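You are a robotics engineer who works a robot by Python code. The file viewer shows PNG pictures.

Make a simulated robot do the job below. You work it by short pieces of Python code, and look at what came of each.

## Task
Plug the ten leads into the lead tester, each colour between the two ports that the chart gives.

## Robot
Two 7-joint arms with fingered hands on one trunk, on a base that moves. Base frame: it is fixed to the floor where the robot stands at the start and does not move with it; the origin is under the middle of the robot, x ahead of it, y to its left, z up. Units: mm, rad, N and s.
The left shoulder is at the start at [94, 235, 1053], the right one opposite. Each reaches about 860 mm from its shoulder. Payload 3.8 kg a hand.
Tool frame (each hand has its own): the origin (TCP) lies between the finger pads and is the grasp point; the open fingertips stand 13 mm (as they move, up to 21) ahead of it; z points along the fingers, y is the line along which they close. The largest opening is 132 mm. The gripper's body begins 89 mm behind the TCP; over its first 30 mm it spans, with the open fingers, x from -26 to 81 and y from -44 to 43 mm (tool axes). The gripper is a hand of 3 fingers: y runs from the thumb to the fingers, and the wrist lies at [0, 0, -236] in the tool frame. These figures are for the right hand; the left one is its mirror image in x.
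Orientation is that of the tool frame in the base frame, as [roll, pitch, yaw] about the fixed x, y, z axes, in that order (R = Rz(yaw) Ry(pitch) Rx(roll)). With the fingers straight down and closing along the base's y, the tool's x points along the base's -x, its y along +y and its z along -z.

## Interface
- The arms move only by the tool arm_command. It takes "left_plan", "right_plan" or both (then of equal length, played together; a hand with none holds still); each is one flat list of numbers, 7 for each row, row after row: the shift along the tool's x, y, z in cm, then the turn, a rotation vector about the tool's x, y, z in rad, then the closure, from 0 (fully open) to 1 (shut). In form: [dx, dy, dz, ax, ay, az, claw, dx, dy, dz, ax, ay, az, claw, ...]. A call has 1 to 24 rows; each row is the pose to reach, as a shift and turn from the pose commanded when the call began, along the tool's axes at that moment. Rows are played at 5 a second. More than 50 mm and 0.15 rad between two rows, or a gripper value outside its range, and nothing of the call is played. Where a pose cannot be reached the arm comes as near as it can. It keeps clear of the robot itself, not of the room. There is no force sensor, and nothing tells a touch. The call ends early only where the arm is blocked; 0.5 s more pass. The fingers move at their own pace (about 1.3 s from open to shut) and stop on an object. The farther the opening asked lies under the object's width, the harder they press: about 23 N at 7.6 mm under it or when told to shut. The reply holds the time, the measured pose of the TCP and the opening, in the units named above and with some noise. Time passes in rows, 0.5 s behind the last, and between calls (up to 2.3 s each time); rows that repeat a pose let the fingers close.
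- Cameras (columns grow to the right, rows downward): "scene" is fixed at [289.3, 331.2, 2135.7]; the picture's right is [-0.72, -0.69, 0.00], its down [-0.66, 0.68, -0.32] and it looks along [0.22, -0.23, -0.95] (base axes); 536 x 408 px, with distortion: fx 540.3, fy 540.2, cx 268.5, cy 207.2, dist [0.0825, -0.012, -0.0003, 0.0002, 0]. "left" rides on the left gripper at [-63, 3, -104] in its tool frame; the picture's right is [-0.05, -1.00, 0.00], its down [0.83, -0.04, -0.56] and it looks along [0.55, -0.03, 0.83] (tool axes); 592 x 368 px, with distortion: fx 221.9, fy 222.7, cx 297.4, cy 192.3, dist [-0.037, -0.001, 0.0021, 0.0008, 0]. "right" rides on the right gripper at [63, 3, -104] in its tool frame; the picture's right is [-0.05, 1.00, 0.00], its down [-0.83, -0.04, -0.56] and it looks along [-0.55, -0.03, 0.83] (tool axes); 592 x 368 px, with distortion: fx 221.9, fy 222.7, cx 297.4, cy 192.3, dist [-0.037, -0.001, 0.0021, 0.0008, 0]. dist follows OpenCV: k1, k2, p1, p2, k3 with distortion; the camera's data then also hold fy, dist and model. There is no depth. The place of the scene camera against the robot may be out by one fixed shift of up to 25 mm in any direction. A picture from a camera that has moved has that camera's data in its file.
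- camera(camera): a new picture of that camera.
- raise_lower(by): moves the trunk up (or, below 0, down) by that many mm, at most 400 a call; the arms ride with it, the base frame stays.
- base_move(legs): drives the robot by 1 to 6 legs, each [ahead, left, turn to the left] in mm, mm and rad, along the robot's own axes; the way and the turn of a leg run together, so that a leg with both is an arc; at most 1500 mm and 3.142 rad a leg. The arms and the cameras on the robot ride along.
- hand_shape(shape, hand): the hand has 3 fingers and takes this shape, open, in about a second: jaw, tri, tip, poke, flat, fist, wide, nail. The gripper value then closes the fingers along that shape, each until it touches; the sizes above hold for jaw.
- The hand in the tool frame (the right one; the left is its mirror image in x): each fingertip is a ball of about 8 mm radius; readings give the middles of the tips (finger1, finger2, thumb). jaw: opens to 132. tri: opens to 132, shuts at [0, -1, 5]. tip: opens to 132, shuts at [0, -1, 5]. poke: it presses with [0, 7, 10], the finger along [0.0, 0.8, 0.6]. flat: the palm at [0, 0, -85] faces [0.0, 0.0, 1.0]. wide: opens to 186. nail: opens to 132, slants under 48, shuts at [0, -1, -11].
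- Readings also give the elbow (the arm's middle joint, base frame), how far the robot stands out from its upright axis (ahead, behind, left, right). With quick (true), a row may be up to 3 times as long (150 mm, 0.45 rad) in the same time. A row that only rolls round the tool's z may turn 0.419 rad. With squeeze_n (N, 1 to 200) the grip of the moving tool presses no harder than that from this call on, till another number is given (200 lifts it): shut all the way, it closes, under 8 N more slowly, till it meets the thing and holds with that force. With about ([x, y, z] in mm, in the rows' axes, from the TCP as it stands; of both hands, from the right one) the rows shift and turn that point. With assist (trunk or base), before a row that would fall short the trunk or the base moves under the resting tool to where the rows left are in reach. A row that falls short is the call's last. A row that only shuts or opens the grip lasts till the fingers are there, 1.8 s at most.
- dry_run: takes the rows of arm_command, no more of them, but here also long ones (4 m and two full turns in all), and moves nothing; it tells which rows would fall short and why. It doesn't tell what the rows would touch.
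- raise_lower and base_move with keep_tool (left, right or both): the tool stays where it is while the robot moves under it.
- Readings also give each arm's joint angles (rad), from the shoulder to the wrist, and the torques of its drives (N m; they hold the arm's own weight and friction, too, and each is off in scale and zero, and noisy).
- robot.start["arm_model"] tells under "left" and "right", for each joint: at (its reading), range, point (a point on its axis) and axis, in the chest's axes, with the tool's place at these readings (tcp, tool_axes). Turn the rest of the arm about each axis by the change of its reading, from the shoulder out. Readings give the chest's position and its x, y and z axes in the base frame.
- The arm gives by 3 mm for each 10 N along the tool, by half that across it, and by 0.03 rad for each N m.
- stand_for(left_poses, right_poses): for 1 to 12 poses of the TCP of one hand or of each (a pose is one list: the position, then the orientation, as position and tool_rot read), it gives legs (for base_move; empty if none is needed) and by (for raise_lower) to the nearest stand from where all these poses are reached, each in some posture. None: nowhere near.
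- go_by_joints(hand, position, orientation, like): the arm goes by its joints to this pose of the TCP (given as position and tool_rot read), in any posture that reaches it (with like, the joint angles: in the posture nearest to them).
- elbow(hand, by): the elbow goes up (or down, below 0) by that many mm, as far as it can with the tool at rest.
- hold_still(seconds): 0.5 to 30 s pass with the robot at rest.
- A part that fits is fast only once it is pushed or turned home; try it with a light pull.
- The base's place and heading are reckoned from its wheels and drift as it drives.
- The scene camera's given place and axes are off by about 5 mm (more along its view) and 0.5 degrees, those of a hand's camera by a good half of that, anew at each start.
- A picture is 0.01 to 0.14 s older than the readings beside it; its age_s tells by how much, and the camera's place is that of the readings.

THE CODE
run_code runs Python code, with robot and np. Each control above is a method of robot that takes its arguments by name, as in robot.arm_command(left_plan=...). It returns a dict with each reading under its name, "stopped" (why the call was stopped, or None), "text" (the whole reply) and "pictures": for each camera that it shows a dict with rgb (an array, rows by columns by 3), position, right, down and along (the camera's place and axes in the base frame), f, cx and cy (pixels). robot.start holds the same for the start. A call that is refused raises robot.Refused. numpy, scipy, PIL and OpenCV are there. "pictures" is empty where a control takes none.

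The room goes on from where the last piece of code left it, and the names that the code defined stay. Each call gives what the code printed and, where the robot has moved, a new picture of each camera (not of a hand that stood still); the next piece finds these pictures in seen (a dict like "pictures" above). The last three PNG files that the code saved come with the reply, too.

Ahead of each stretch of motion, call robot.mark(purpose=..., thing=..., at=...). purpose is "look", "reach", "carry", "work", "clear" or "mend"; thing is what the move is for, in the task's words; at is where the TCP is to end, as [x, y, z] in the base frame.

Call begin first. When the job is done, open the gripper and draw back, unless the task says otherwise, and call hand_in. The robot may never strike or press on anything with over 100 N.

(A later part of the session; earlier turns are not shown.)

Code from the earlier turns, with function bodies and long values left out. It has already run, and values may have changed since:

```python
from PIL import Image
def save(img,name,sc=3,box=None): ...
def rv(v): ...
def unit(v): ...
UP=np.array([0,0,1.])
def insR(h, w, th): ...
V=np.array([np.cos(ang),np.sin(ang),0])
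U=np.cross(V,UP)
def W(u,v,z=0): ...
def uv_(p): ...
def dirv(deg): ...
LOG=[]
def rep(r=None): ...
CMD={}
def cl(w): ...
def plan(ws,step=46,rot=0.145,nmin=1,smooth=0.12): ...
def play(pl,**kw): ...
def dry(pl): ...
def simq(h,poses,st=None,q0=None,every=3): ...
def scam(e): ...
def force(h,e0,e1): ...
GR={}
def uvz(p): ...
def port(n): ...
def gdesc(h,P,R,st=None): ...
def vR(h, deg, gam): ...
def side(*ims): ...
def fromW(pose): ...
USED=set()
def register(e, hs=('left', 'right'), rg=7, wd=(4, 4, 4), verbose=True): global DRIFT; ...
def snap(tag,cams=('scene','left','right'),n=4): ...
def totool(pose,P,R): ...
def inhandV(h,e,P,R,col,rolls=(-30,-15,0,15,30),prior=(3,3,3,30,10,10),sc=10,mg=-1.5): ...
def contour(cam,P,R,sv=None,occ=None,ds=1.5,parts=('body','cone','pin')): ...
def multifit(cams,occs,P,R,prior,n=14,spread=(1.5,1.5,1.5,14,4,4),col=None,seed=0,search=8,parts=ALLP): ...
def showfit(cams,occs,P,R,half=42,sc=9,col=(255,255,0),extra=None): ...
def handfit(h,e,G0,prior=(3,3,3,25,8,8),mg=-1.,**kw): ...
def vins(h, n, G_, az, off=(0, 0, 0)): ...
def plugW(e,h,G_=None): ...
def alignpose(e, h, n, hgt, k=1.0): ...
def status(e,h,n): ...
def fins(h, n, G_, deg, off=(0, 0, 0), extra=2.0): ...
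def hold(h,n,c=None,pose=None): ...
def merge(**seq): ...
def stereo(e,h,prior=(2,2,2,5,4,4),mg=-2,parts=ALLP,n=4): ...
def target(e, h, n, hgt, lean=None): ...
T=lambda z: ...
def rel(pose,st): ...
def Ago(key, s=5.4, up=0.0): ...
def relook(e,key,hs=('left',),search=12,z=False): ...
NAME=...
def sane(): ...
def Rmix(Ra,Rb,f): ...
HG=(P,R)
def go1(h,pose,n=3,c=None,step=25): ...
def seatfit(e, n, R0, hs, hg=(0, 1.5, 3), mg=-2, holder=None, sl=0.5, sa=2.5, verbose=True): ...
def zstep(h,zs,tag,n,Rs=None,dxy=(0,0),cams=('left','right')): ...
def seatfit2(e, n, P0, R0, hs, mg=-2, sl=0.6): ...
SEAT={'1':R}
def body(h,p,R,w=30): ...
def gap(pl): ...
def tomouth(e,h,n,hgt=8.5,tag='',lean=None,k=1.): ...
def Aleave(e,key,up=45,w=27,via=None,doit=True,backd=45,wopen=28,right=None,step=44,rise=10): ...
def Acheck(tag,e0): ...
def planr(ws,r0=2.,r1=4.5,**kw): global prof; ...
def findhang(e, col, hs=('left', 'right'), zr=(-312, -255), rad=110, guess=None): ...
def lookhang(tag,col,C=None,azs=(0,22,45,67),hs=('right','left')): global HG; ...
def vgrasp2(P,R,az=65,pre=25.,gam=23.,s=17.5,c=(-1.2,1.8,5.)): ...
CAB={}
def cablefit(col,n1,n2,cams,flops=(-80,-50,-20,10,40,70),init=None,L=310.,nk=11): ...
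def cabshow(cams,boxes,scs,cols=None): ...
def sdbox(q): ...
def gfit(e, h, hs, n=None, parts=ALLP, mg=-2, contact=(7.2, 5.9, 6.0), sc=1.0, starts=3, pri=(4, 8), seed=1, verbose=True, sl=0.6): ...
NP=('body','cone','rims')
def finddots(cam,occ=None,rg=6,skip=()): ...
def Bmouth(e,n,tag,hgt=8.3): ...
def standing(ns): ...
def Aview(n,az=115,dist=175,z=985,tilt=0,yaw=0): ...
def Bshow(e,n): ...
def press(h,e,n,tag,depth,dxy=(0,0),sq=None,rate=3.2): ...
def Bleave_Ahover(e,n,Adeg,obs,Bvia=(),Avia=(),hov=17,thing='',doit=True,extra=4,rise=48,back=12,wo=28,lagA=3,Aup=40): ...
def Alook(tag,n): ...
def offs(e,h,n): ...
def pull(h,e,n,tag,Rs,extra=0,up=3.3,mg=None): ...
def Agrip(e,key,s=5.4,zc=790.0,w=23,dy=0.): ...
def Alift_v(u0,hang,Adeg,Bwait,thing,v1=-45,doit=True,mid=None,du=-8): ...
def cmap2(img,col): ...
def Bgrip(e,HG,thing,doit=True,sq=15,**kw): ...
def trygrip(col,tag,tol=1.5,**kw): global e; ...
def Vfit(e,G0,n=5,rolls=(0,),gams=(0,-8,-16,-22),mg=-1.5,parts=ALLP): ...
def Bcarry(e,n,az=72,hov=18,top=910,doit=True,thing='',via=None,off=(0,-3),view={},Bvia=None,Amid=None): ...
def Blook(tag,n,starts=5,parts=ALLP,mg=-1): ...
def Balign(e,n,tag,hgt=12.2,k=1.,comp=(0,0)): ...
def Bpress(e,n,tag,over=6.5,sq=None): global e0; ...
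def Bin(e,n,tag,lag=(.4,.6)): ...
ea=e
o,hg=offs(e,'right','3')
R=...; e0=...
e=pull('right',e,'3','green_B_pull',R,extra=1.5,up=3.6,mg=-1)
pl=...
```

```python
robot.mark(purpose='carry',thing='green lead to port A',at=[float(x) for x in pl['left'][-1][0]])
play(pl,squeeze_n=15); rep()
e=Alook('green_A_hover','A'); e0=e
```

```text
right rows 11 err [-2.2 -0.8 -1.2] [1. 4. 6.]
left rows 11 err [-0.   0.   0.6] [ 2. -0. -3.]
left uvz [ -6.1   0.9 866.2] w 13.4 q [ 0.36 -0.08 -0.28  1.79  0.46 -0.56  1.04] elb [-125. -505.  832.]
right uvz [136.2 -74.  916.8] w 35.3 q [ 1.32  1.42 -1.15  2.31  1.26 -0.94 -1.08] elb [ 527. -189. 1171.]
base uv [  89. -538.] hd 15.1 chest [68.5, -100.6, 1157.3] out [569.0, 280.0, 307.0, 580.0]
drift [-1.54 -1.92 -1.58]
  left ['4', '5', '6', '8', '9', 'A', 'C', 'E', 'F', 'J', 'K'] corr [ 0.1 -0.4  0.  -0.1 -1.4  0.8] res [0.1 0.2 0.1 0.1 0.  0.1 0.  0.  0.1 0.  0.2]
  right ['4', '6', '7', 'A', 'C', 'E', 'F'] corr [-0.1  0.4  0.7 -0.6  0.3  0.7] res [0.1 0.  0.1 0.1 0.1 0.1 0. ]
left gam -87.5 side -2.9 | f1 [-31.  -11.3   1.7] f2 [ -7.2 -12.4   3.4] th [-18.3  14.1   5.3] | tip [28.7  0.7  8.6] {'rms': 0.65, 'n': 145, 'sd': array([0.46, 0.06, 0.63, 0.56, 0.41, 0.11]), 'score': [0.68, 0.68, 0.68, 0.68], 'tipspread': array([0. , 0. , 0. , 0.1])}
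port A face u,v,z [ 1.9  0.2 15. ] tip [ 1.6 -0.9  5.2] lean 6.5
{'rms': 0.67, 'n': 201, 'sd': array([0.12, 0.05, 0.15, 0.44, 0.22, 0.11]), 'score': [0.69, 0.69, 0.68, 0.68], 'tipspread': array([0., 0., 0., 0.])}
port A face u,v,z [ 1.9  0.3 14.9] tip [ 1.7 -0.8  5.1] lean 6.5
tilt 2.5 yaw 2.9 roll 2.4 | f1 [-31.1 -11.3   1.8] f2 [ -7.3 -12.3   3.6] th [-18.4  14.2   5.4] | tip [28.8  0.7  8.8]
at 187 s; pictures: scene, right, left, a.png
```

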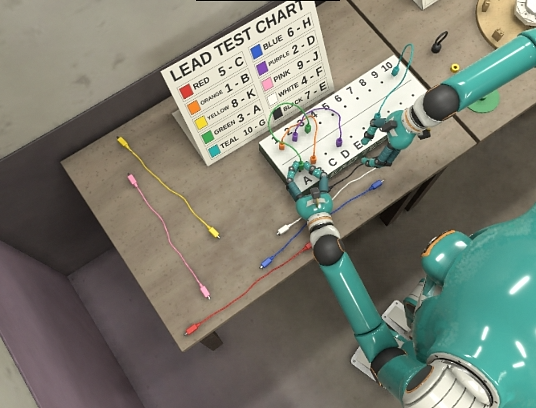

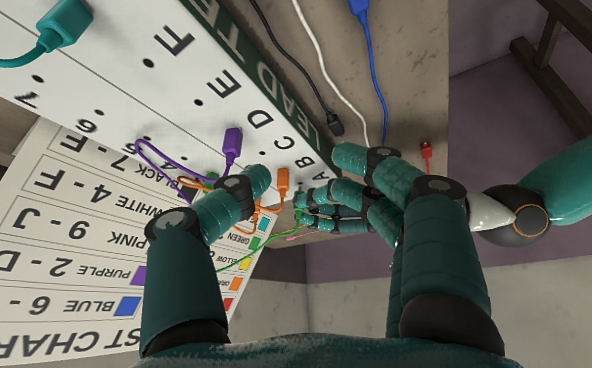

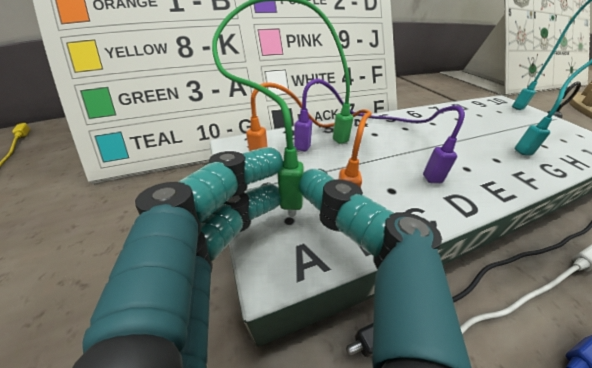

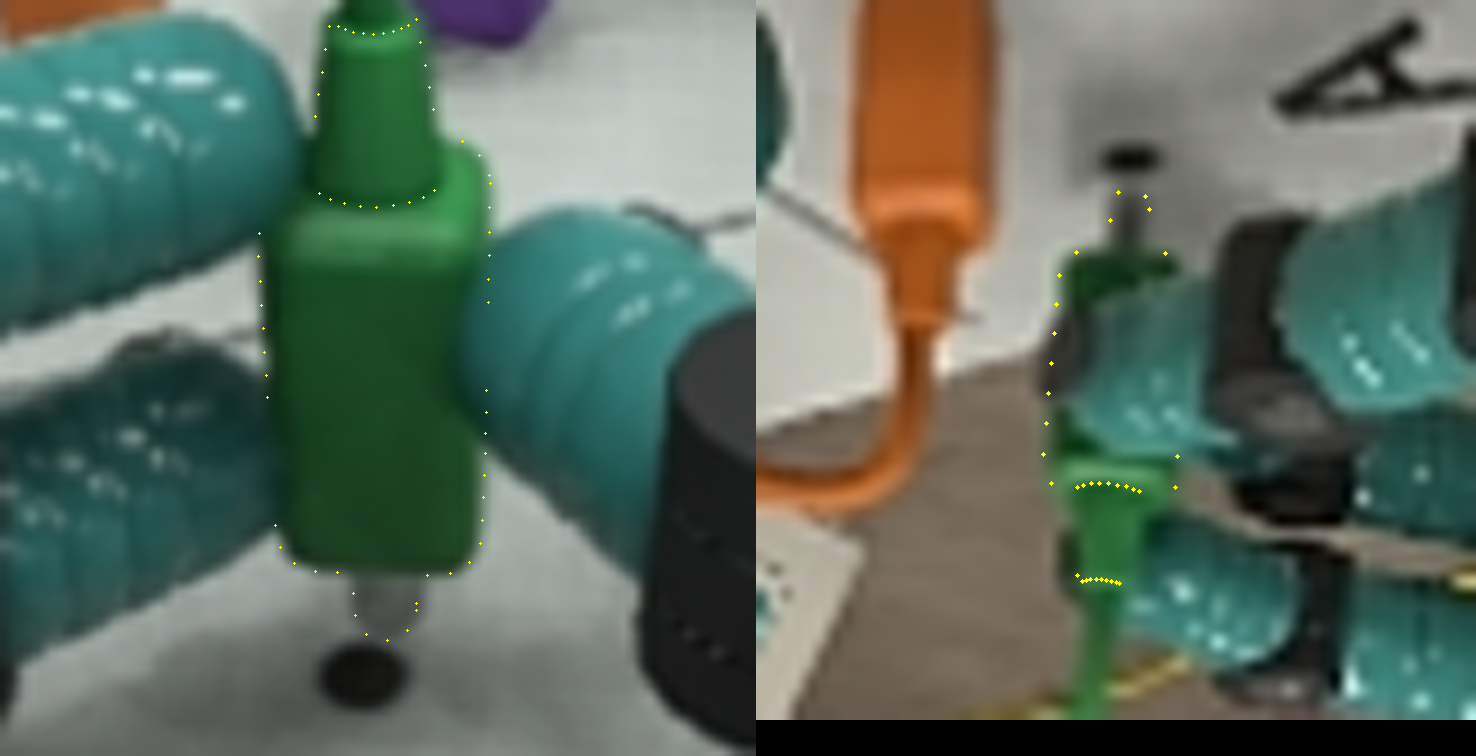

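```python
def Ainsert(n,tag,keep=3.3):
    global e,e0
    a=plugW(e,'left')[1][:,0]; ax=np.cross(a,-UP); ln=np.degrees(np.linalg.norm(ax)); lean=rv(ax*max(0,1-keep/ln)) if ln>keep+.7 else None
    e=tomouth(e,'left',n,hgt=11.2,tag=tag+'_mouth',lean=lean)
    a,b=stereo(e,'left',prior=(1,1,1,2,2,2),n=2); status(e,'left',n); Image.fromarray(side(a,b)).save('b.png')
    o,hg=offs(e,'left',n)
    if np.hypot(o[0],o[1])>1.15: print('not centred'); return False
    e0=e; Rs=plugW(e,'left')[1]
    e=press('left',e,n,tag+'_press',hg+7,(-o[0]*.6,-o[1]*.6))
    P,R,im=seatfit(e,n,Rs,('left','right'),hg=(0,2,4,6),sa=5); Image.fromarray(im).save('a.png'); SEAT[n]=R
    if P[2]-port(n)[2]>.8: print('not flush'); return False
    e=pull('left',e,n,tag+'_pull',R,up=3.0,extra=1.5 if P[2]-port(n)[2]>.45 else 0)
    if e['hgt']<.7: USED.add(n); return True
print(Ainsert('A','green_A'))
```

```text
left rows 2 err [ 0.1 -0.  -0.2] [ 0.  4. -1.]
force [ 1.  -1.   0.8]
port A face u,v,z [-0.2  0.5 11.8] tip [-0.3 -0.1  2. ] lean 3.5
{'rms': 0.62, 'n': 197, 'sd': array([0.11, 0.05, 0.13, 0.45, 0.19, 0.11]), 'score': [0.73, 0.72], 'tipspread': array([0., 0.])}
port A face u,v,z [-0.2  0.4 11.9] tip [-0.2 -0.1  2.2] lean 3.2
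left rows 6 err [-0.6 -0.7  6.8] [-4. -8.  1.]
green_A_press cmd z 842.6 z 848.8 force [-1.7  0.7 10.8] [[-11.4, 14.1, 5.6], [12.5, 14.0, 5.0], [0.4, -11.4, 1.7]]
port A face u,v,z [ 0.3  0.4 -0.7] tip [  0.2   0.  -10.5] lean 2.4
seat A ('left', 'right') height 0.4 +-0.2 others [np.float64(0.4), np.float64(0.4), np.float64(3.8)] play [-0.2  0.3] lean [0.7 0.8] roll -0.9
left rows 2 err [-0.9  0.1 -1.7] [ 2.  5. -4.]
green_A_pull cmd z 851.8 z 849.7 force [ 3.  -2.3 -2.8] w 13.3
port A face u,v,z [ 0.1 -0.3  0. ] tip [ 0.  -0.8 -9.8] lean 3.2
seat A ('left', 'right') height 0.1 +-0.2 others [np.float64(0.1)] play [-0.2  0.2] lean [0.9 0.9] roll -0.9
True
at 190 s; pictures: scene, left, b.png, a.png
```

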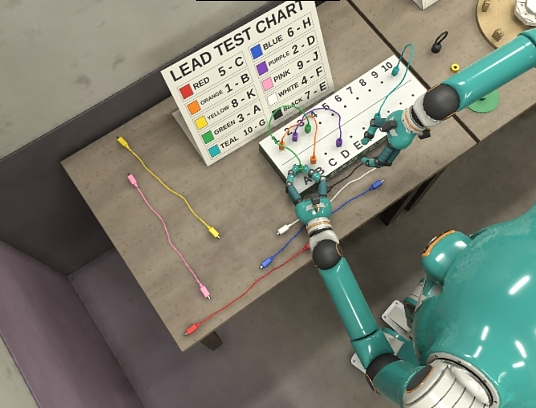

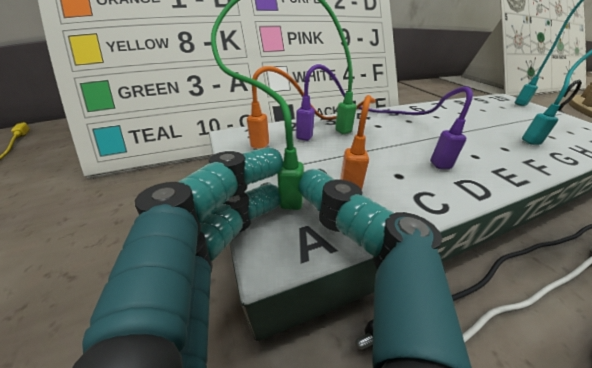

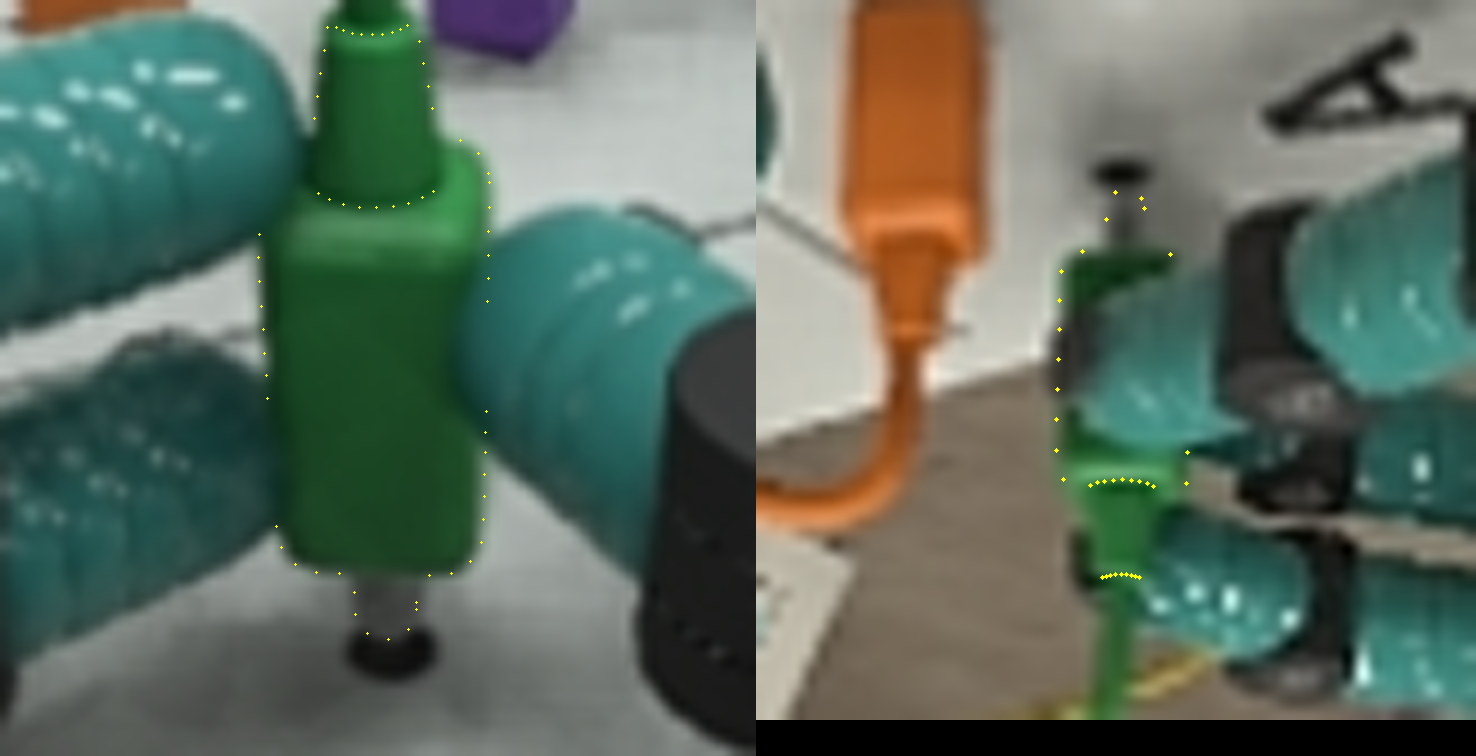

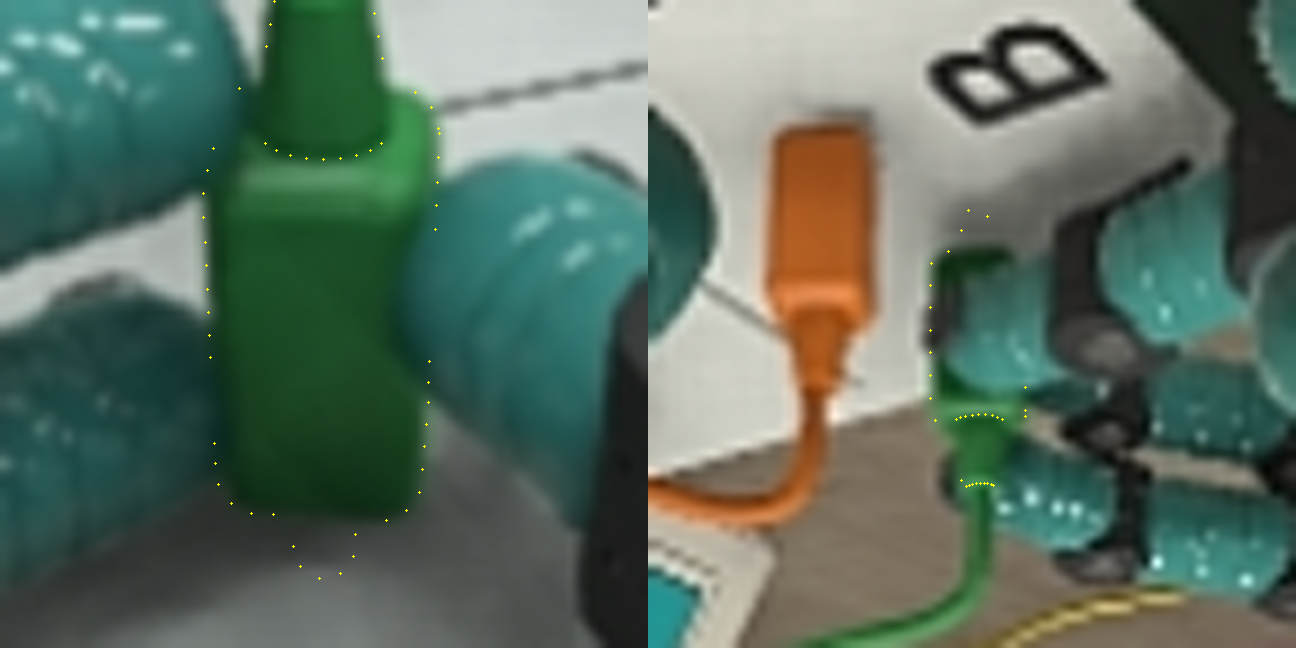

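```python
pl=Aleave(e,'red_l',backd=55,via=[(.10,W(-80,-95,900)),(.5,W(-270,-130,900))],doit=False)
g=fromW(Ago('red_l')); q=simq('left',pl['left'],every=100); simq('left',[(g[0]-[0,0,5],g[1],1)],q0=q)
pl2=dict(left=pl['left'][2:]+[(g[0]-[0,0,5],g[1],cl(23))]); dry(pl2)
```

```text
gap 96.0
   left 0 [ 0.36 -0.01 -0.33  1.73  0.56 -0.39  1.  ] 0.000 [-147. -510.  832.]
   left 3 [ 0.25  0.04 -0.33  1.9   0.55 -0.48  1.01] 0.000 [-157. -545.  828.]
   left 6 [ 0.27  0.39 -0.16  2.22  0.77 -0.92  1.08] 0.000 [-273. -562.  850.]
   left 9 [ 0.4   0.8  -0.02  2.11  1.19 -1.18  0.89] 0.000 [-388. -542.  928.]
   left 12 [ 0.56  1.03 -0.07  1.89  1.37 -1.42  0.6 ] 0.000 [-436. -517.  998.]
   left 15 [ 0.74  1.14 -0.25  1.69  1.32 -1.62  0.31] 0.000 [-451. -486. 1045.]
   left 18 [ 0.82  1.15 -0.41  1.55  1.18 -1.66  0.11] 0.000 [-450. -470. 1052.]
   left 19 [ 0.82  1.14 -0.41  1.55  1.17 -1.65  0.1 ] 0.000 [-449. -470. 1050.]
[[-8.0, 0.0, 849.0], [-8.0, 0.0, 849.0], [-12.0, -10.0, 853.0], [-26.0, -38.0, 863.0], [-52.0, -69.0, 880.0], [-83.0, -91.0, 895.0], [-117.0, -102.0, 900.0], [-152.0, -108.0, 900.0], [-188.0, -115.0, 900.0], [-223.0, -121.0, 900.0], [-258.0, -128.0, 900.0], [-288.0, -133.0, 897.0], [-316.0, -138.0, 894.0], [-343.0, -142.0, 890.0], [-370.0, -146.0, 886.0], [-398.0, -151.0, 883.0], [-425.0, -155.0, 878.0], [-446.0, -159.0, 865.0], [-452.0, -160.0, 847.0], [-453.0, -160.0, 840.0]]
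dry 20 rows: every row is in reach
   left 0 [ 0.36 -0.01 -0.33  1.73  0.56 -0.39  1.  ] 0.000 [-147. -510.  832.]
   left 19 [ 0.82  1.14 -0.41  1.55  1.17 -1.65  0.1 ] 0.000 [-449. -470. 1050.]
   left 0 [ 0.77  1.09 -0.45  1.49  1.11 -1.55  0.07] 0.000 [-441. -472. 1028.]
dry 19 rows: every row is in reach
at 190 s; pictures: scene
```

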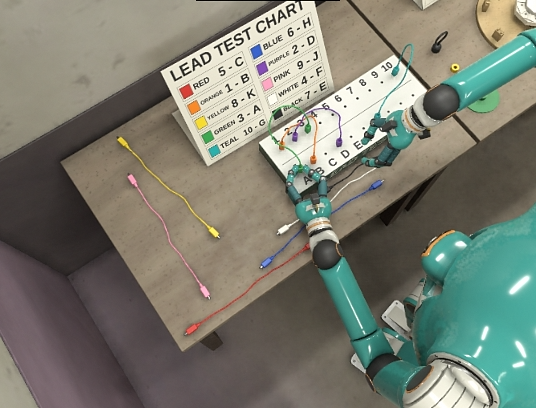

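```python
robot.mark(purpose='reach',thing='red lead',at=[float(x) for x in g[0]])
play(pl); rep()
e=snap('red_pre'); register(e)
im=relook(e,'red_l'); Image.fromarray(im).save('a.png')
for n in ('A','B','D','3'): seatfit(e,n,SEAT[n],('right',))
```

```text
left rows 20 err [ 0.4 -0.1  1.5] [3. 2. 3.]
left uvz [-452.8 -159.6  841.7] w 28.1 q [ 0.82  1.13 -0.4   1.54  1.16 -1.66  0.09] elb [-450. -471. 1045.]
right uvz [135.  -72.8 917.3] w 35.3 q [ 1.32  1.42 -1.15  2.31  1.26 -0.94 -1.08] elb [ 527. -193. 1171.]
base uv [  89. -539.] hd 15.1 chest [69.5, -101.2, 1155.8] out [566.0, 280.0, 575.0, 580.0]
drift [-2.61 -2.18 -1.66]
  left [] corr [-0.  0. -0.  0.  0.  0.] res [0.]
  right ['4', '6', '7', 'C', 'E', 'F'] corr [-0.   0.   0.2  0.6  1.2  0.1] res [0.1 0.1 0.1 0.  0.1 0.1]
red_l [-466.6 -161.7] 90.4 {'rms': 0.46, 'n': 114, 'sd': array([0.09, 0.13, 0.14])} in tool [12.8 -4.  53.4]
seat A ('right',) height 0.1 +-0.7 others [np.float64(0.1), np.float64(0.1)] play [-0.  0.] lean [0.8 1.2] roll 0.3
seat B ('right',) height 0.2 +-0.7 others [np.float64(0.2), np.float64(0.2)] play [0.1 0.1] lean [0.8 0.9] roll -1.5
seat D ('right',) height 0.1 +-0.7 others [np.float64(0.1), np.float64(0.1)] play [ 0.1 -0. ] lean [0.8 1.9] roll 2.8
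seat 3 ('right',) height 0.2 +-0.7 others [np.float64(0.2), np.float64(0.2)] play [0.1 0.1] lean [1.4 0.6] roll -0.5
at 195 s; pictures: scene, left, a.png
```

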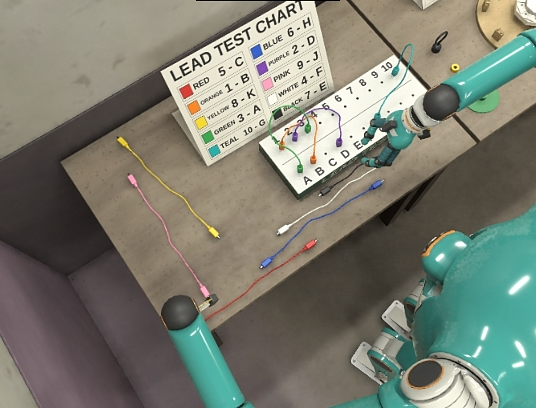

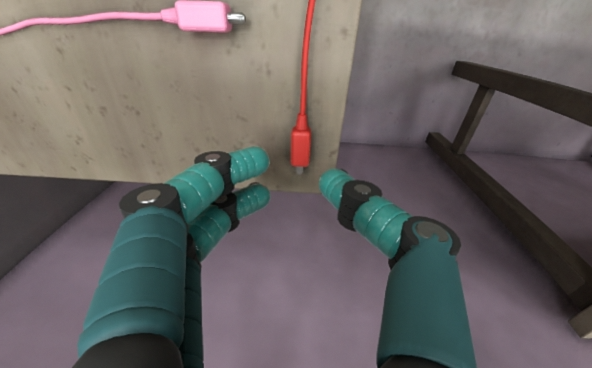

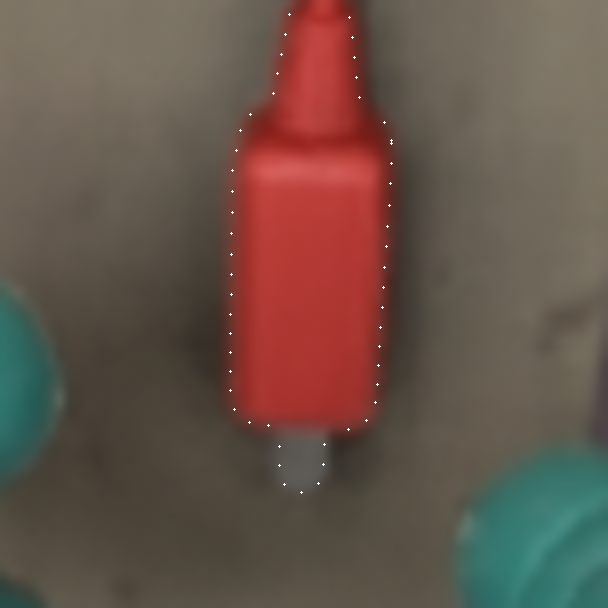

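```python
e0=e
r=Agrip(e,'red_l',s=5.2); rep()
e=Acheck('red_grip',e0)
L={x['tag']:x for x in LOG}; ep=L['green_A_pull']
cams=[scam(e),e['cam']['right'],ep['cam']['left']]
cablefit('purp','2','D',cams,flops=(),init=CAB['purp']); cablefit('org','1','B',cams,flops=(),init=CAB['org']); cablefit('green','3','A',cams,flops=(0,25,50))
Image.fromarray(cabshow(cams,[(250,70,400,200),(100,110,320,300),(190,0,500,220)],[4,2,2])).save('b.png')
```

```text
left rows 6 err [ 0.4 -0.5  3.9] [4. 9. 1.]
left uvz [-450.8 -159.6  793.9] w 13.5 q [ 0.78  1.08 -0.44  1.49  1.1  -1.58  0.09] elb [-437. -469. 1027.]
right uvz [135.5 -74.6 917.9] w 35.3 q [ 1.32  1.42 -1.15  2.31  1.26 -0.94 -1.08] elb [ 527. -193. 1171.]
base uv [  89. -538.] hd 15.1 chest [68.4, -100.9, 1157.3] out [559.0, 280.0, 567.0, 580.0]
force [-3.8  1.3  9. ]
left gam -87.7 side -2.3 | f1 [-30.9 -11.8   4.1] f2 [ -7.  -11.8   4.3] th [-18.2  12.9   2.8] | tip [28.1 -2.9  8.1] {'rms': 0.56, 'n': 138, 'sd': array([0.36, 0.06, 0.49, 0.57, 0.33, 0.11]), 'score': [0.76, 0.76, 0.76, 0.7], 'tipspread': array([0. , 0. , 0.1, 1.1])}
tilt 2.3 yaw 2.3 roll 3.1 | f1 [-30.9 -11.8   4.1] f2 [ -7.  -11.8   4.3] th [-18.2  12.9   2.8] | tip [28.1 -2.9  8.1] [18.3 -2.5  7.7] [[-12.0, 10.7, 3.1], [11.9, 9.8, 3.8], [-0.3, -14.5, 3.5]]
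purp cost 74 [[39, 85, 868], [62, 98, 885], [87, 114, 866], [113, 122, 846], [145, 118, 834], [169, 97, 834], [171, 68, 847], [153, 46, 866], [134, 24, 883], [122, 5, 868]]
org cost 68 [[-4, 86, 868], [13, 93, 889], [40, 105, 870], [64, 111, 842], [95, 117, 833], [111, 99, 851], [97, 71, 863], [74, 47, 873], [51, 22, 885], [38, 5, 868]]
green cost 113 [[81, 85, 868], [77, 94, 901], [62, 104, 930], [34, 118, 943], [4, 134, 935], [-19, 119, 917], [-25, 91, 900], [-13, 61, 890], [-4, 27, 888], [-4, 6, 868]]
at 198 s; pictures: scene, left, a.png, b.png
```

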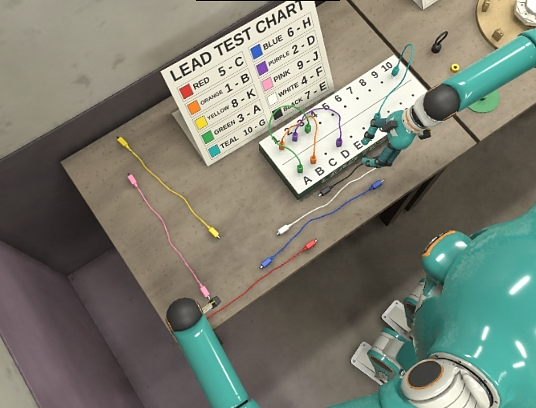

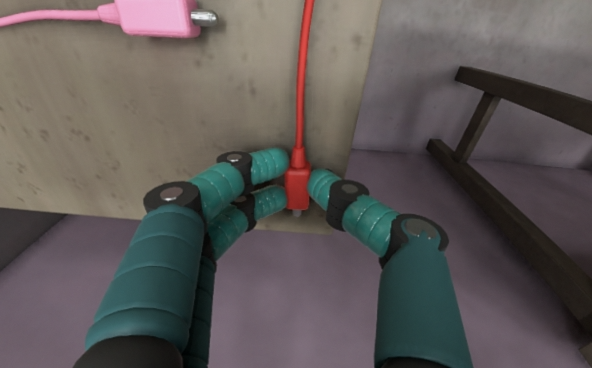

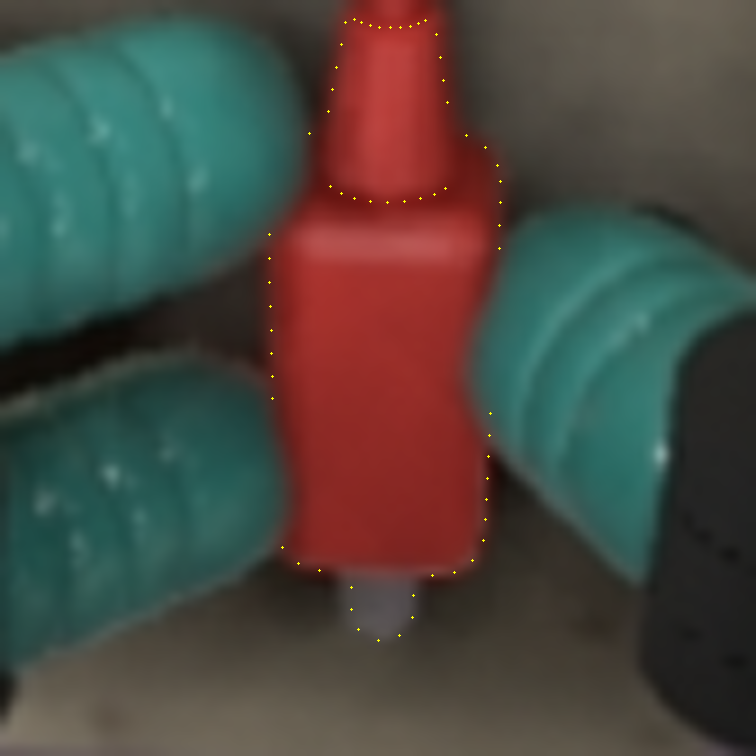

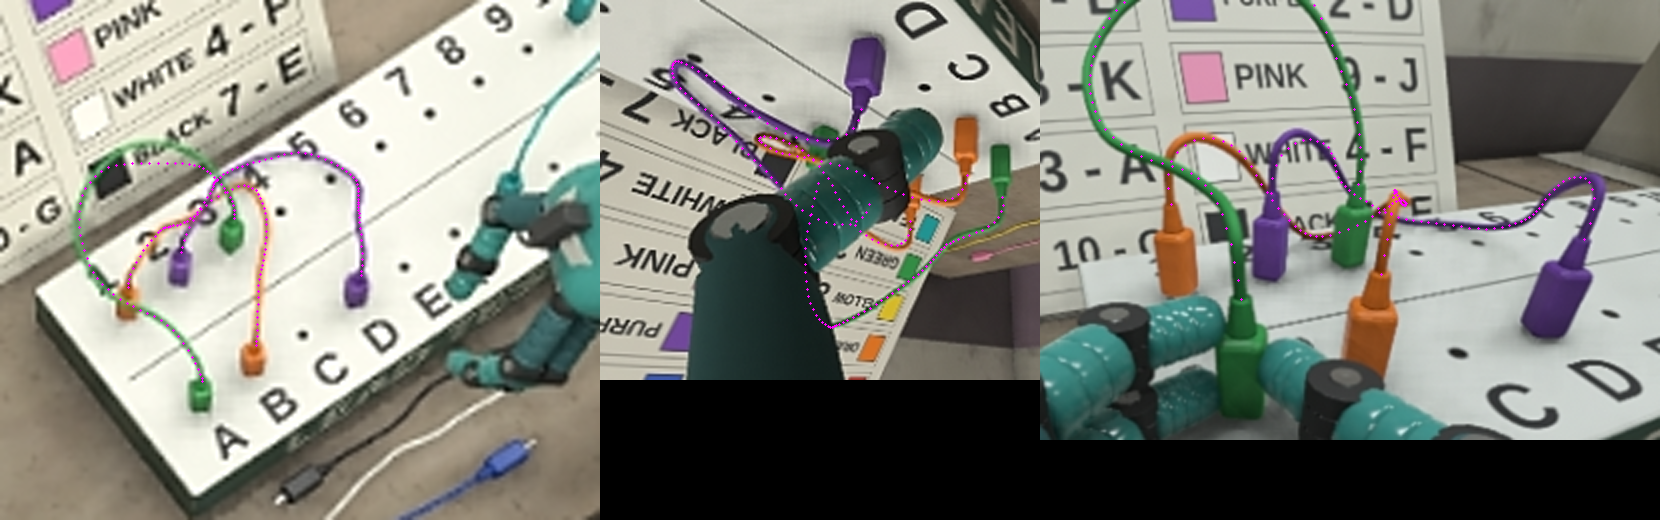

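```python
def swing(rows_,L=285.,zlift=1090):
    # sway left in a pendulum that hangs from the left hand once the free plug has left the table
    P=np.array([CMD['left'][0]]+[x[0]+45*unit(x[1][:,2]*[1,1,0]) for x in rows_]); t=np.arange(len(P))*.2; ts=np.arange(0,t[-1]+1.5,.01)
    Q=np.array([np.interp(ts,t,P[:,k]) for k in range(3)]).T; i0=np.argmax(Q[:,2]>zlift); x=Q[i0,:2].copy(); v=np.zeros(2); w2=9810/L
    for q in Q[i0:]: v+=(-w2*(x-q[:2])-.5*v)*.01; x+=v*.01
    return np.sqrt((x-Q[-1,:2])**2+v*v/w2).round()
def Alift_u(far,hang,Adeg,Bwait,thing,doit=True,vline=None,step=46,r1=5,zh=1152,pre=None):
    # for leads that lie from left to right; far: u of the other plug's front face
    p0,R0c=CMD['left']; u0,v0=uv_(p0); vl=v0 if vline is None else vline
    Rend=insR('left',dirv(Adeg),np.radians(8)); Rm=insR('left',dirv(-88),np.radians(20)); pe=W(hang[0],hang[1],zh)-45*dirv(Adeg); ul=far-95
    wl=[(p0+[0,0,26],R0c)]+(pre or [])+[(W(u0+.15*(ul-u0),vl,905),Rmix(R0c,Rm,.3)),(W(u0+.62*(ul-u0),vl,1010),Rmix(R0c,Rm,.7)),(W(ul-8,vl,1075),Rm),(W(ul+8,vl,zh),Rmix(Rm,Rend,.6)),(pe,Rend)]
    ra=planr({'left':wl},step=step,rot=.148,smooth=.1,r1=r1)['left']; rb=plan({'right':[Bwait]},nmin=6)['right']
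    pl=merge(left=ra,right=hold('right',max(0,len(ra)-len(rb)-2))+rb)
    print(len(ra),'gap',gap(pl).min(),'sway',swing(ra)); simq('left',pl['left'],every=8); simq('right',pl['right'],every=30)
    print([uvz(x[0]).round().astype(int).tolist() for x in ra])
    if dry(pl) and doit:
        robot.mark(purpose='carry',thing=thing,at=[float(x) for x in pe]); play(pl); rep()
    return pl
pl=Alift_u(-79,(60,-72),-85,(W(138,-92,895),vR('right',74,26),cl(36)),'red lead',doit=False)
```

```text
20 gap 161.0 sway [3. 5.]
   left 0 [ 0.77  1.08 -0.42  1.5   1.12 -1.58  0.09] 0.000 [-441. -472. 1029.]
   left 8 [ 0.89  0.96 -0.04  1.55  1.99 -1.83  0.46] 0.000 [-426. -433. 1028.]
   left 16 [ 1.11  0.57 -0.19  1.7   1.99 -1.31  0.85] 0.000 [-330. -332. 1000.]
   left 19 [ 1.15  0.5  -0.24  1.66  1.93 -1.26  0.85] 0.000 [-308. -315. 1002.]
   right 0 [ 1.32  1.42 -1.15  2.3   1.25 -0.94 -1.08] 0.000 [ 527. -190. 1172.]
   right 19 [ 1.32  1.4  -1.2   2.26  1.38 -0.93 -1.38] 0.000 [ 523. -186. 1167.]
[[-449, -160, 799], [-443, -160, 827], [-430, -160, 859], [-414, -160, 890], [-389, -160, 919], [-358, -160, 947], [-324, -160, 974], [-290, -160, 1001], [-256, -160, 1025], [-223, -160, 1049], [-195, -160, 1076], [-175, -159, 1109], [-155, -154, 1138], [-124, -140, 1150], [-85, -122, 1152], [-49, -106, 1152], [-21, -93, 1152], [-1, -83, 1152], [11, -78, 1152], [15, -76, 1152]]
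dry 20 rows: every row is in reach
at 198 s; pictures: scene
```

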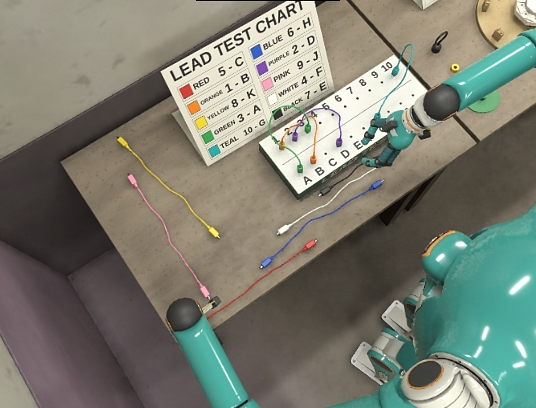

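```python
robot.mark(purpose='carry',thing='red lead',at=[float(x) for x in pl['left'][-1][0]]); play(pl); rep()
```

```text
left rows 20 err [ 0.8 -1.3 -1.6] [-1. -1.  6.]
right rows 20 err [-0.5  0.9 -1.3] [-1.  3. -1.]
left uvz [  16.3  -74.9 1150.4] w 12.1 q [ 1.17  0.59 -0.34  1.67  2.02 -1.16  0.81] elb [-330. -316. 1017.]
right uvz [137.2 -92.7 893.7] w 35.3 q [ 1.32  1.4  -1.19  2.26  1.38 -0.94 -1.38] elb [ 522. -184. 1166.]
base uv [  89. -539.] hd 15.1 chest [68.5, -100.2, 1155.6] out [562.0, 280.0, 422.0, 577.0]
at 202 s; pictures: scene, right, left
```

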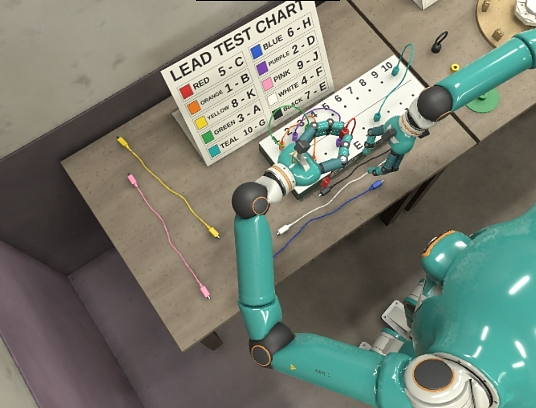

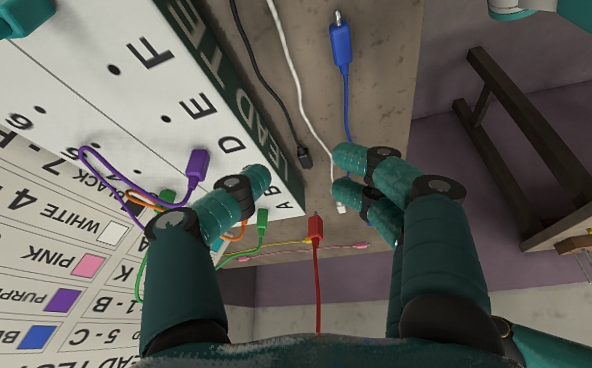

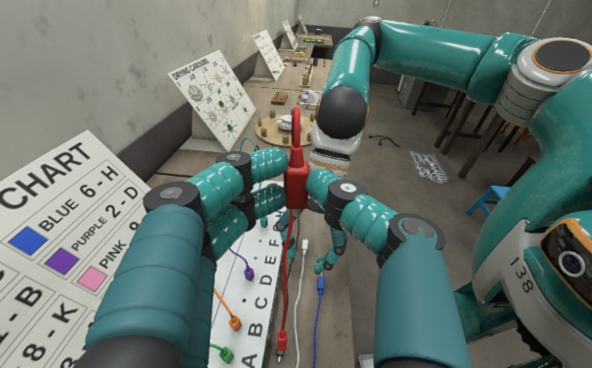

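```python
e=lookhang('red_hang','red')
```

```text
hang guess [ 50. -71. 872.] score 0.91
face [ 52.4 -71.9 855.8] lean 1.7 to 113, face az 9.4 {'rms': 0.41, 'n': 124, 'sd': array([0.19, 0.21, 0.11, 0.89, 0.33, 0.64])}
at 205 s; pictures: a.png
```

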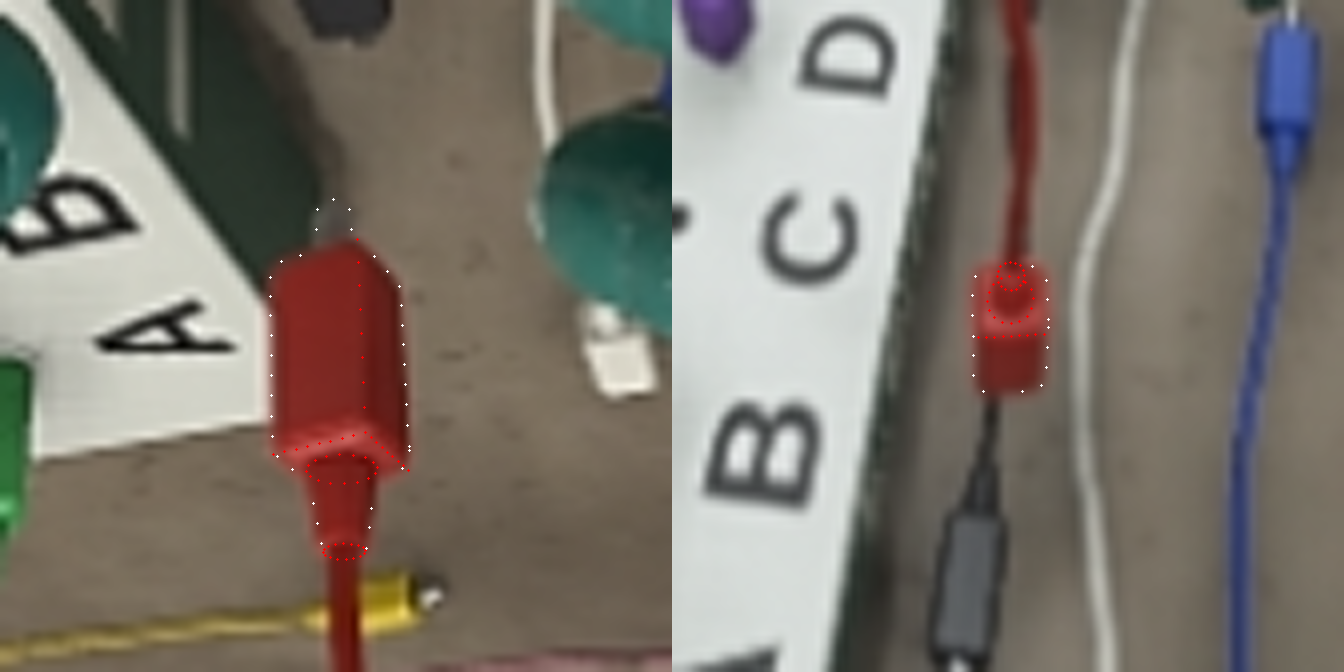

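```python
def trygrip(col,tag,tol=1.5,**kw):
    global e
    Hp=HG; e=lookhang(tag+'_hang',col); mv=np.linalg.norm(HG[0]-Hp[0]); print('moved',mv.round(1))
    if mv>tol: return False
    k=dict(az=72,pre=-25,gam=22,s=17.3,c=(1.2,1.8,5)); k.update(kw)
    Bgrip(e,HG,NAME[col]+' lead, free plug',**k); rep()
    e=snap(tag+'_B_grip'); register(e,verbose=False); print(e['st']['right_fingertips'])
    im=Vfit(e,totool(e['W']['right'],*HG),rolls=(0,-12),gams=(-4,-10,-16)); im2=gfit(e,'right',('right',),mg=-1); Image.fromarray(im2).save('a.png'); return True
trygrip('red','red')
```

```text
hang guess [ 57. -73. 872.] score 0.92
face [ 55.1 -72.1 856. ] lean 1.7 to 98, face az 11.4 {'rms': 0.45, 'n': 124, 'sd': array([0.19, 0.2 , 0.11, 0.98, 0.34, 0.62])}
moved 2.7
at 205 s; pictures: a.png
```

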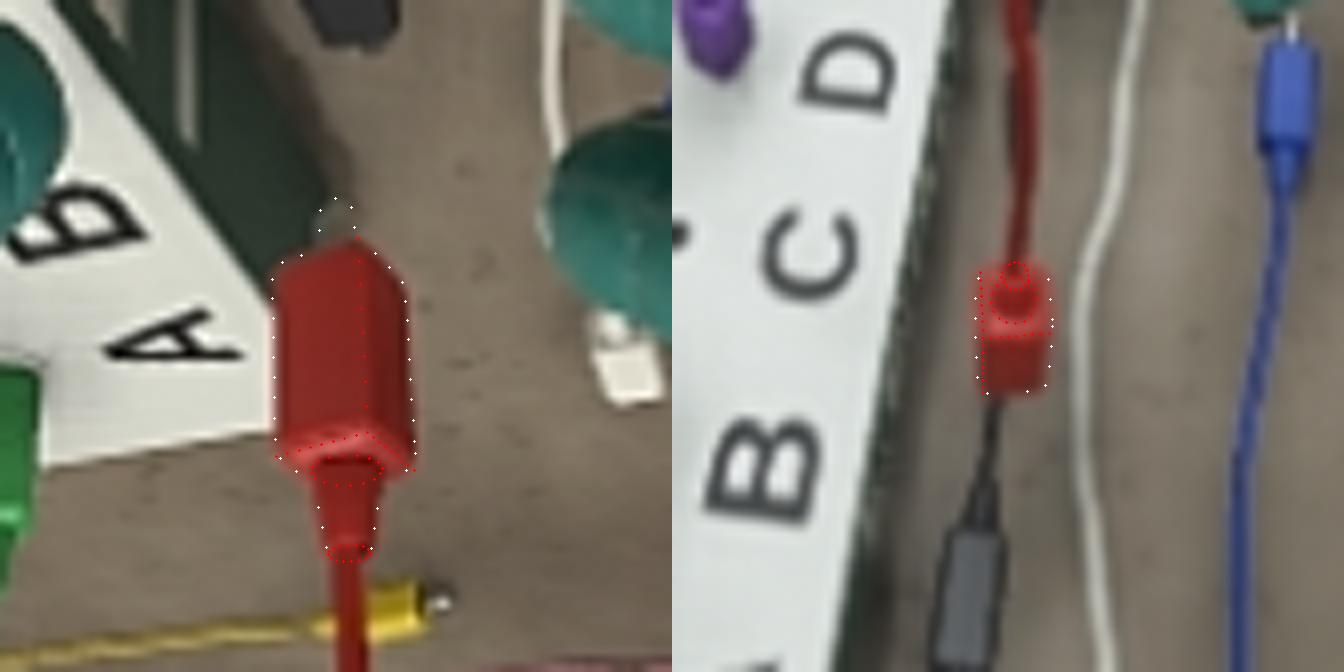

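```python
trygrip('red','red')
```

```text
hang guess [ 57. -73. 872.] score 0.92
face [ 55.1 -72.1 856. ] lean 1.2 to 110, face az 11.3 {'rms': 0.45, 'n': 124, 'sd': array([0.19, 0.21, 0.11, 0.97, 0.34, 0.64])}
moved 0.0
grasp az 76
[[-63.0, 3.0, 53.0], [-50.0, 3.0, 41.0], [-32.0, 3.0, 26.0], [-13.0, 3.0, 14.0], [-1.0, 3.0, 7.0], [3.0, 3.0, 5.0]]
   right 0 [ 1.33  1.38 -1.19  2.25  1.38 -0.95 -1.39] 0.000 [ 518. -182. 1163.]
   right 8 [ 1.43  1.08 -1.23  2.03  1.36 -1.06 -1.36] 0.000 [ 439. -133. 1133.]
dry 9 rows: every row is in reach
right rows 9 err [-0.9 -0.4 -1.1] [-1.  6.  2.]
left uvz [  16.2  -75.  1150.4] w 12.1 q [ 1.17  0.59 -0.34  1.67  2.02 -1.16  0.81] elb [-329. -316. 1016.]
right uvz [ 55.5 -69.6 877.7] w 3.6 q [ 1.44  1.08 -1.25  2.02  1.36 -1.06 -1.35] elb [ 438. -133. 1135.]
base uv [  89. -538.] hd 15.1 chest [68.1, -100.3, 1156.1] out [562.0, 280.0, 422.0, 507.0]
[[12.3, 11.9, 5.7], [-12.5, 2.1, 2.9], [0.0, -10.6, 4.1]]
mono gam 11.0 side -12.4 | f1 [-12.9  -1.2 -12.1] f2 [-18.1  16.    7.9] th [-11.9   0.2  13.6] | tip [10.2 -3.3 26.4] [0.75, 0.57, 0.57, 0.56, 0.53]
gfit ('right',) gam 14.7 side -12.6 | f1 [-15.   -2.6 -12.6] f2 [-21.6  12.8   8.3] th [-14.6  -3.   13.1] | tip [10.  -3.3 29. ] sd [5.7 6.9 6.2] score [0.74, 0.74, 0.71] spread [0.  0.  0.2]
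at 209 s; pictures: scene, right, a.png
```

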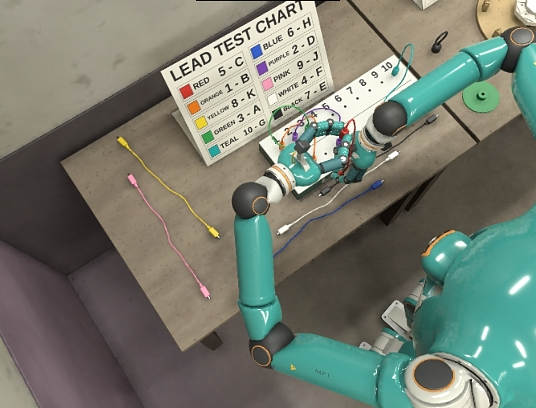

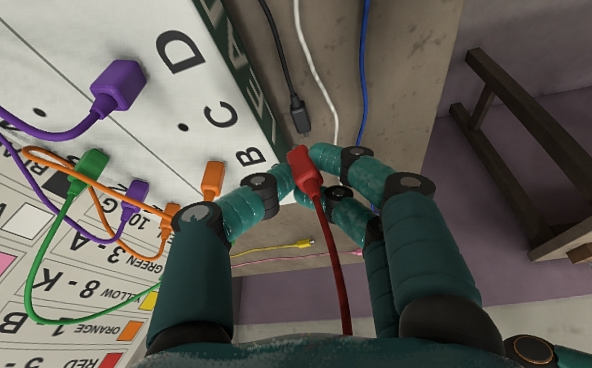

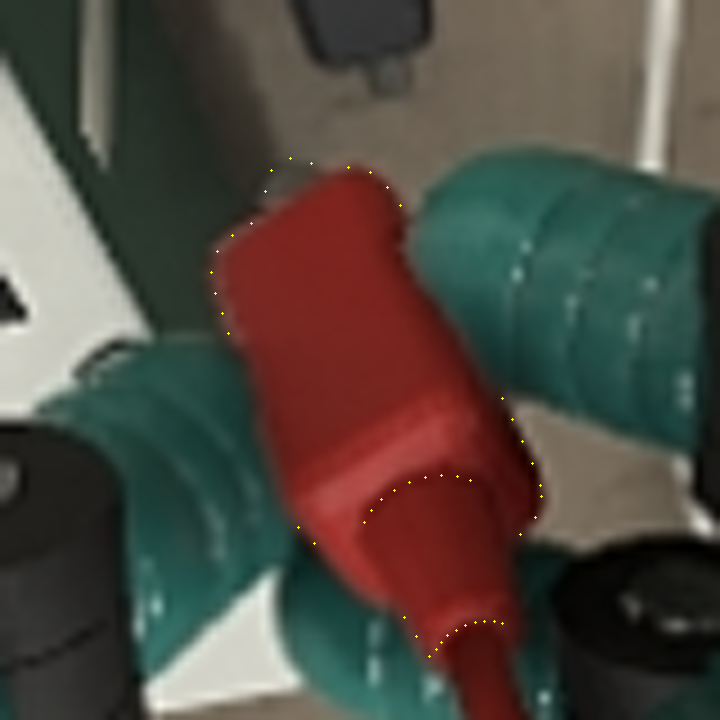

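```python
pl=Bcarry(e,'5',thing='red lead to port 5',off=(-5,0),view=dict(az=125,z=942,tilt=11),top=908)
e=Blook('red_B_hover','5'); e0=e
save(e['right']['rgb'],'r.png',5,(210,60,400,230))
```

```text
span [268. 237. 200. 184. 178. 178. 180. 188. 190. 190. 190. 190.] gap 69.0
   left 0 [ 1.16  0.59 -0.34  1.68  2.01 -1.15  0.82] 0.000 [-330. -321. 1015.]
   left 6 [ 0.92  0.65 -0.53  1.95  1.33 -0.67  1.27] 0.000 [-350. -383.  962.]
   left 11 [ 0.69  0.47 -0.56  1.94  0.76 -0.59  1.49] 0.000 [-300. -430.  893.]
   right 0 [ 1.45  1.09 -1.24  2.01  1.4  -1.06 -1.38] 0.000 [ 440. -133. 1140.]
   right 6 [ 1.56  1.07 -1.17  1.34  1.87 -1.39 -2.02] 0.000 [ 423. -125. 1166.]
   right 11 [ 1.47  0.97 -1.2   1.11  1.85 -1.36 -2.2 ] 0.000 [ 404. -120. 1130.]
[[56, -62, 854], [64, -51, 873], [75, -36, 897], [91, -13, 904], [107, 12, 907], [124, 37, 909], [141, 62, 912], [156, 84, 909], [161, 88, 883], [162, 88, 859], [163, 88, 844], [163, 88, 840]]
dry 12 rows: every row is in reach
left rows 12 err [-0.9 -0.1 -1.5] [-3.  2. -4.]
right rows 12 err [-2.3 -1.  -0.2] [ 1. -0.  1.]
left uvz [ 11.9 -20.9 940.5] w 11.9 q [ 0.69  0.46 -0.55  1.94  0.78 -0.6   1.46] elb [-297. -431.  892.]
right uvz [163.5  89.3 870. ] w 4.3 q [ 1.46  0.98 -1.17  1.13  1.83 -1.37 -2.19] elb [ 408. -121. 1126.]
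base uv [  89. -538.] hd 15.1 chest [68.8, -100.3, 1155.1] out [647.0, 280.0, 419.0, 479.0]
drift [-1.07 -1.83 -3.23]
  left ['5', '7', '8', '9', 'C', 'F', 'J', 'K'] corr [-0.6 -0.3 -0.  -0.2  0.4 -0.3] res [0.  0.  0.1 0.1 0.1 0.  0.  0. ]
  right ['6', 'E', 'F'] corr [ 0.6  0.3 -0.6  0.6 -0.1 -0.9] res [4.3 0.1 0.2]
[[12.3, 11.9, 5.7], [-12.5, 2.1, 2.9], [0.0, -10.6, 4.1]]
port 5 face u,v,z [ 1.4  0.5 18.3] tip [1.4 0.6 8.5] lean 0.4
gfit ('right', 'left') gam 10.9 side -10.0 | f1 [-14.2  -1.5 -12.9] f2 [-19.8  14.2   8.1] th [-14.1  -2.1  12.7] | tip [ 9.  -2.8 28.5] sd [6.  8.1 5.8] score [0.71, 0.71, 0.71, 0.65, 0.64] spread [0.  0.  0.  1.1 0.8]
port 5 face u,v,z [ 1.3  0.7 19.1] tip [0.5 0.5 9.3] lean 4.6
at 212 s; pictures: scene, right, left, a.png, r.png
```

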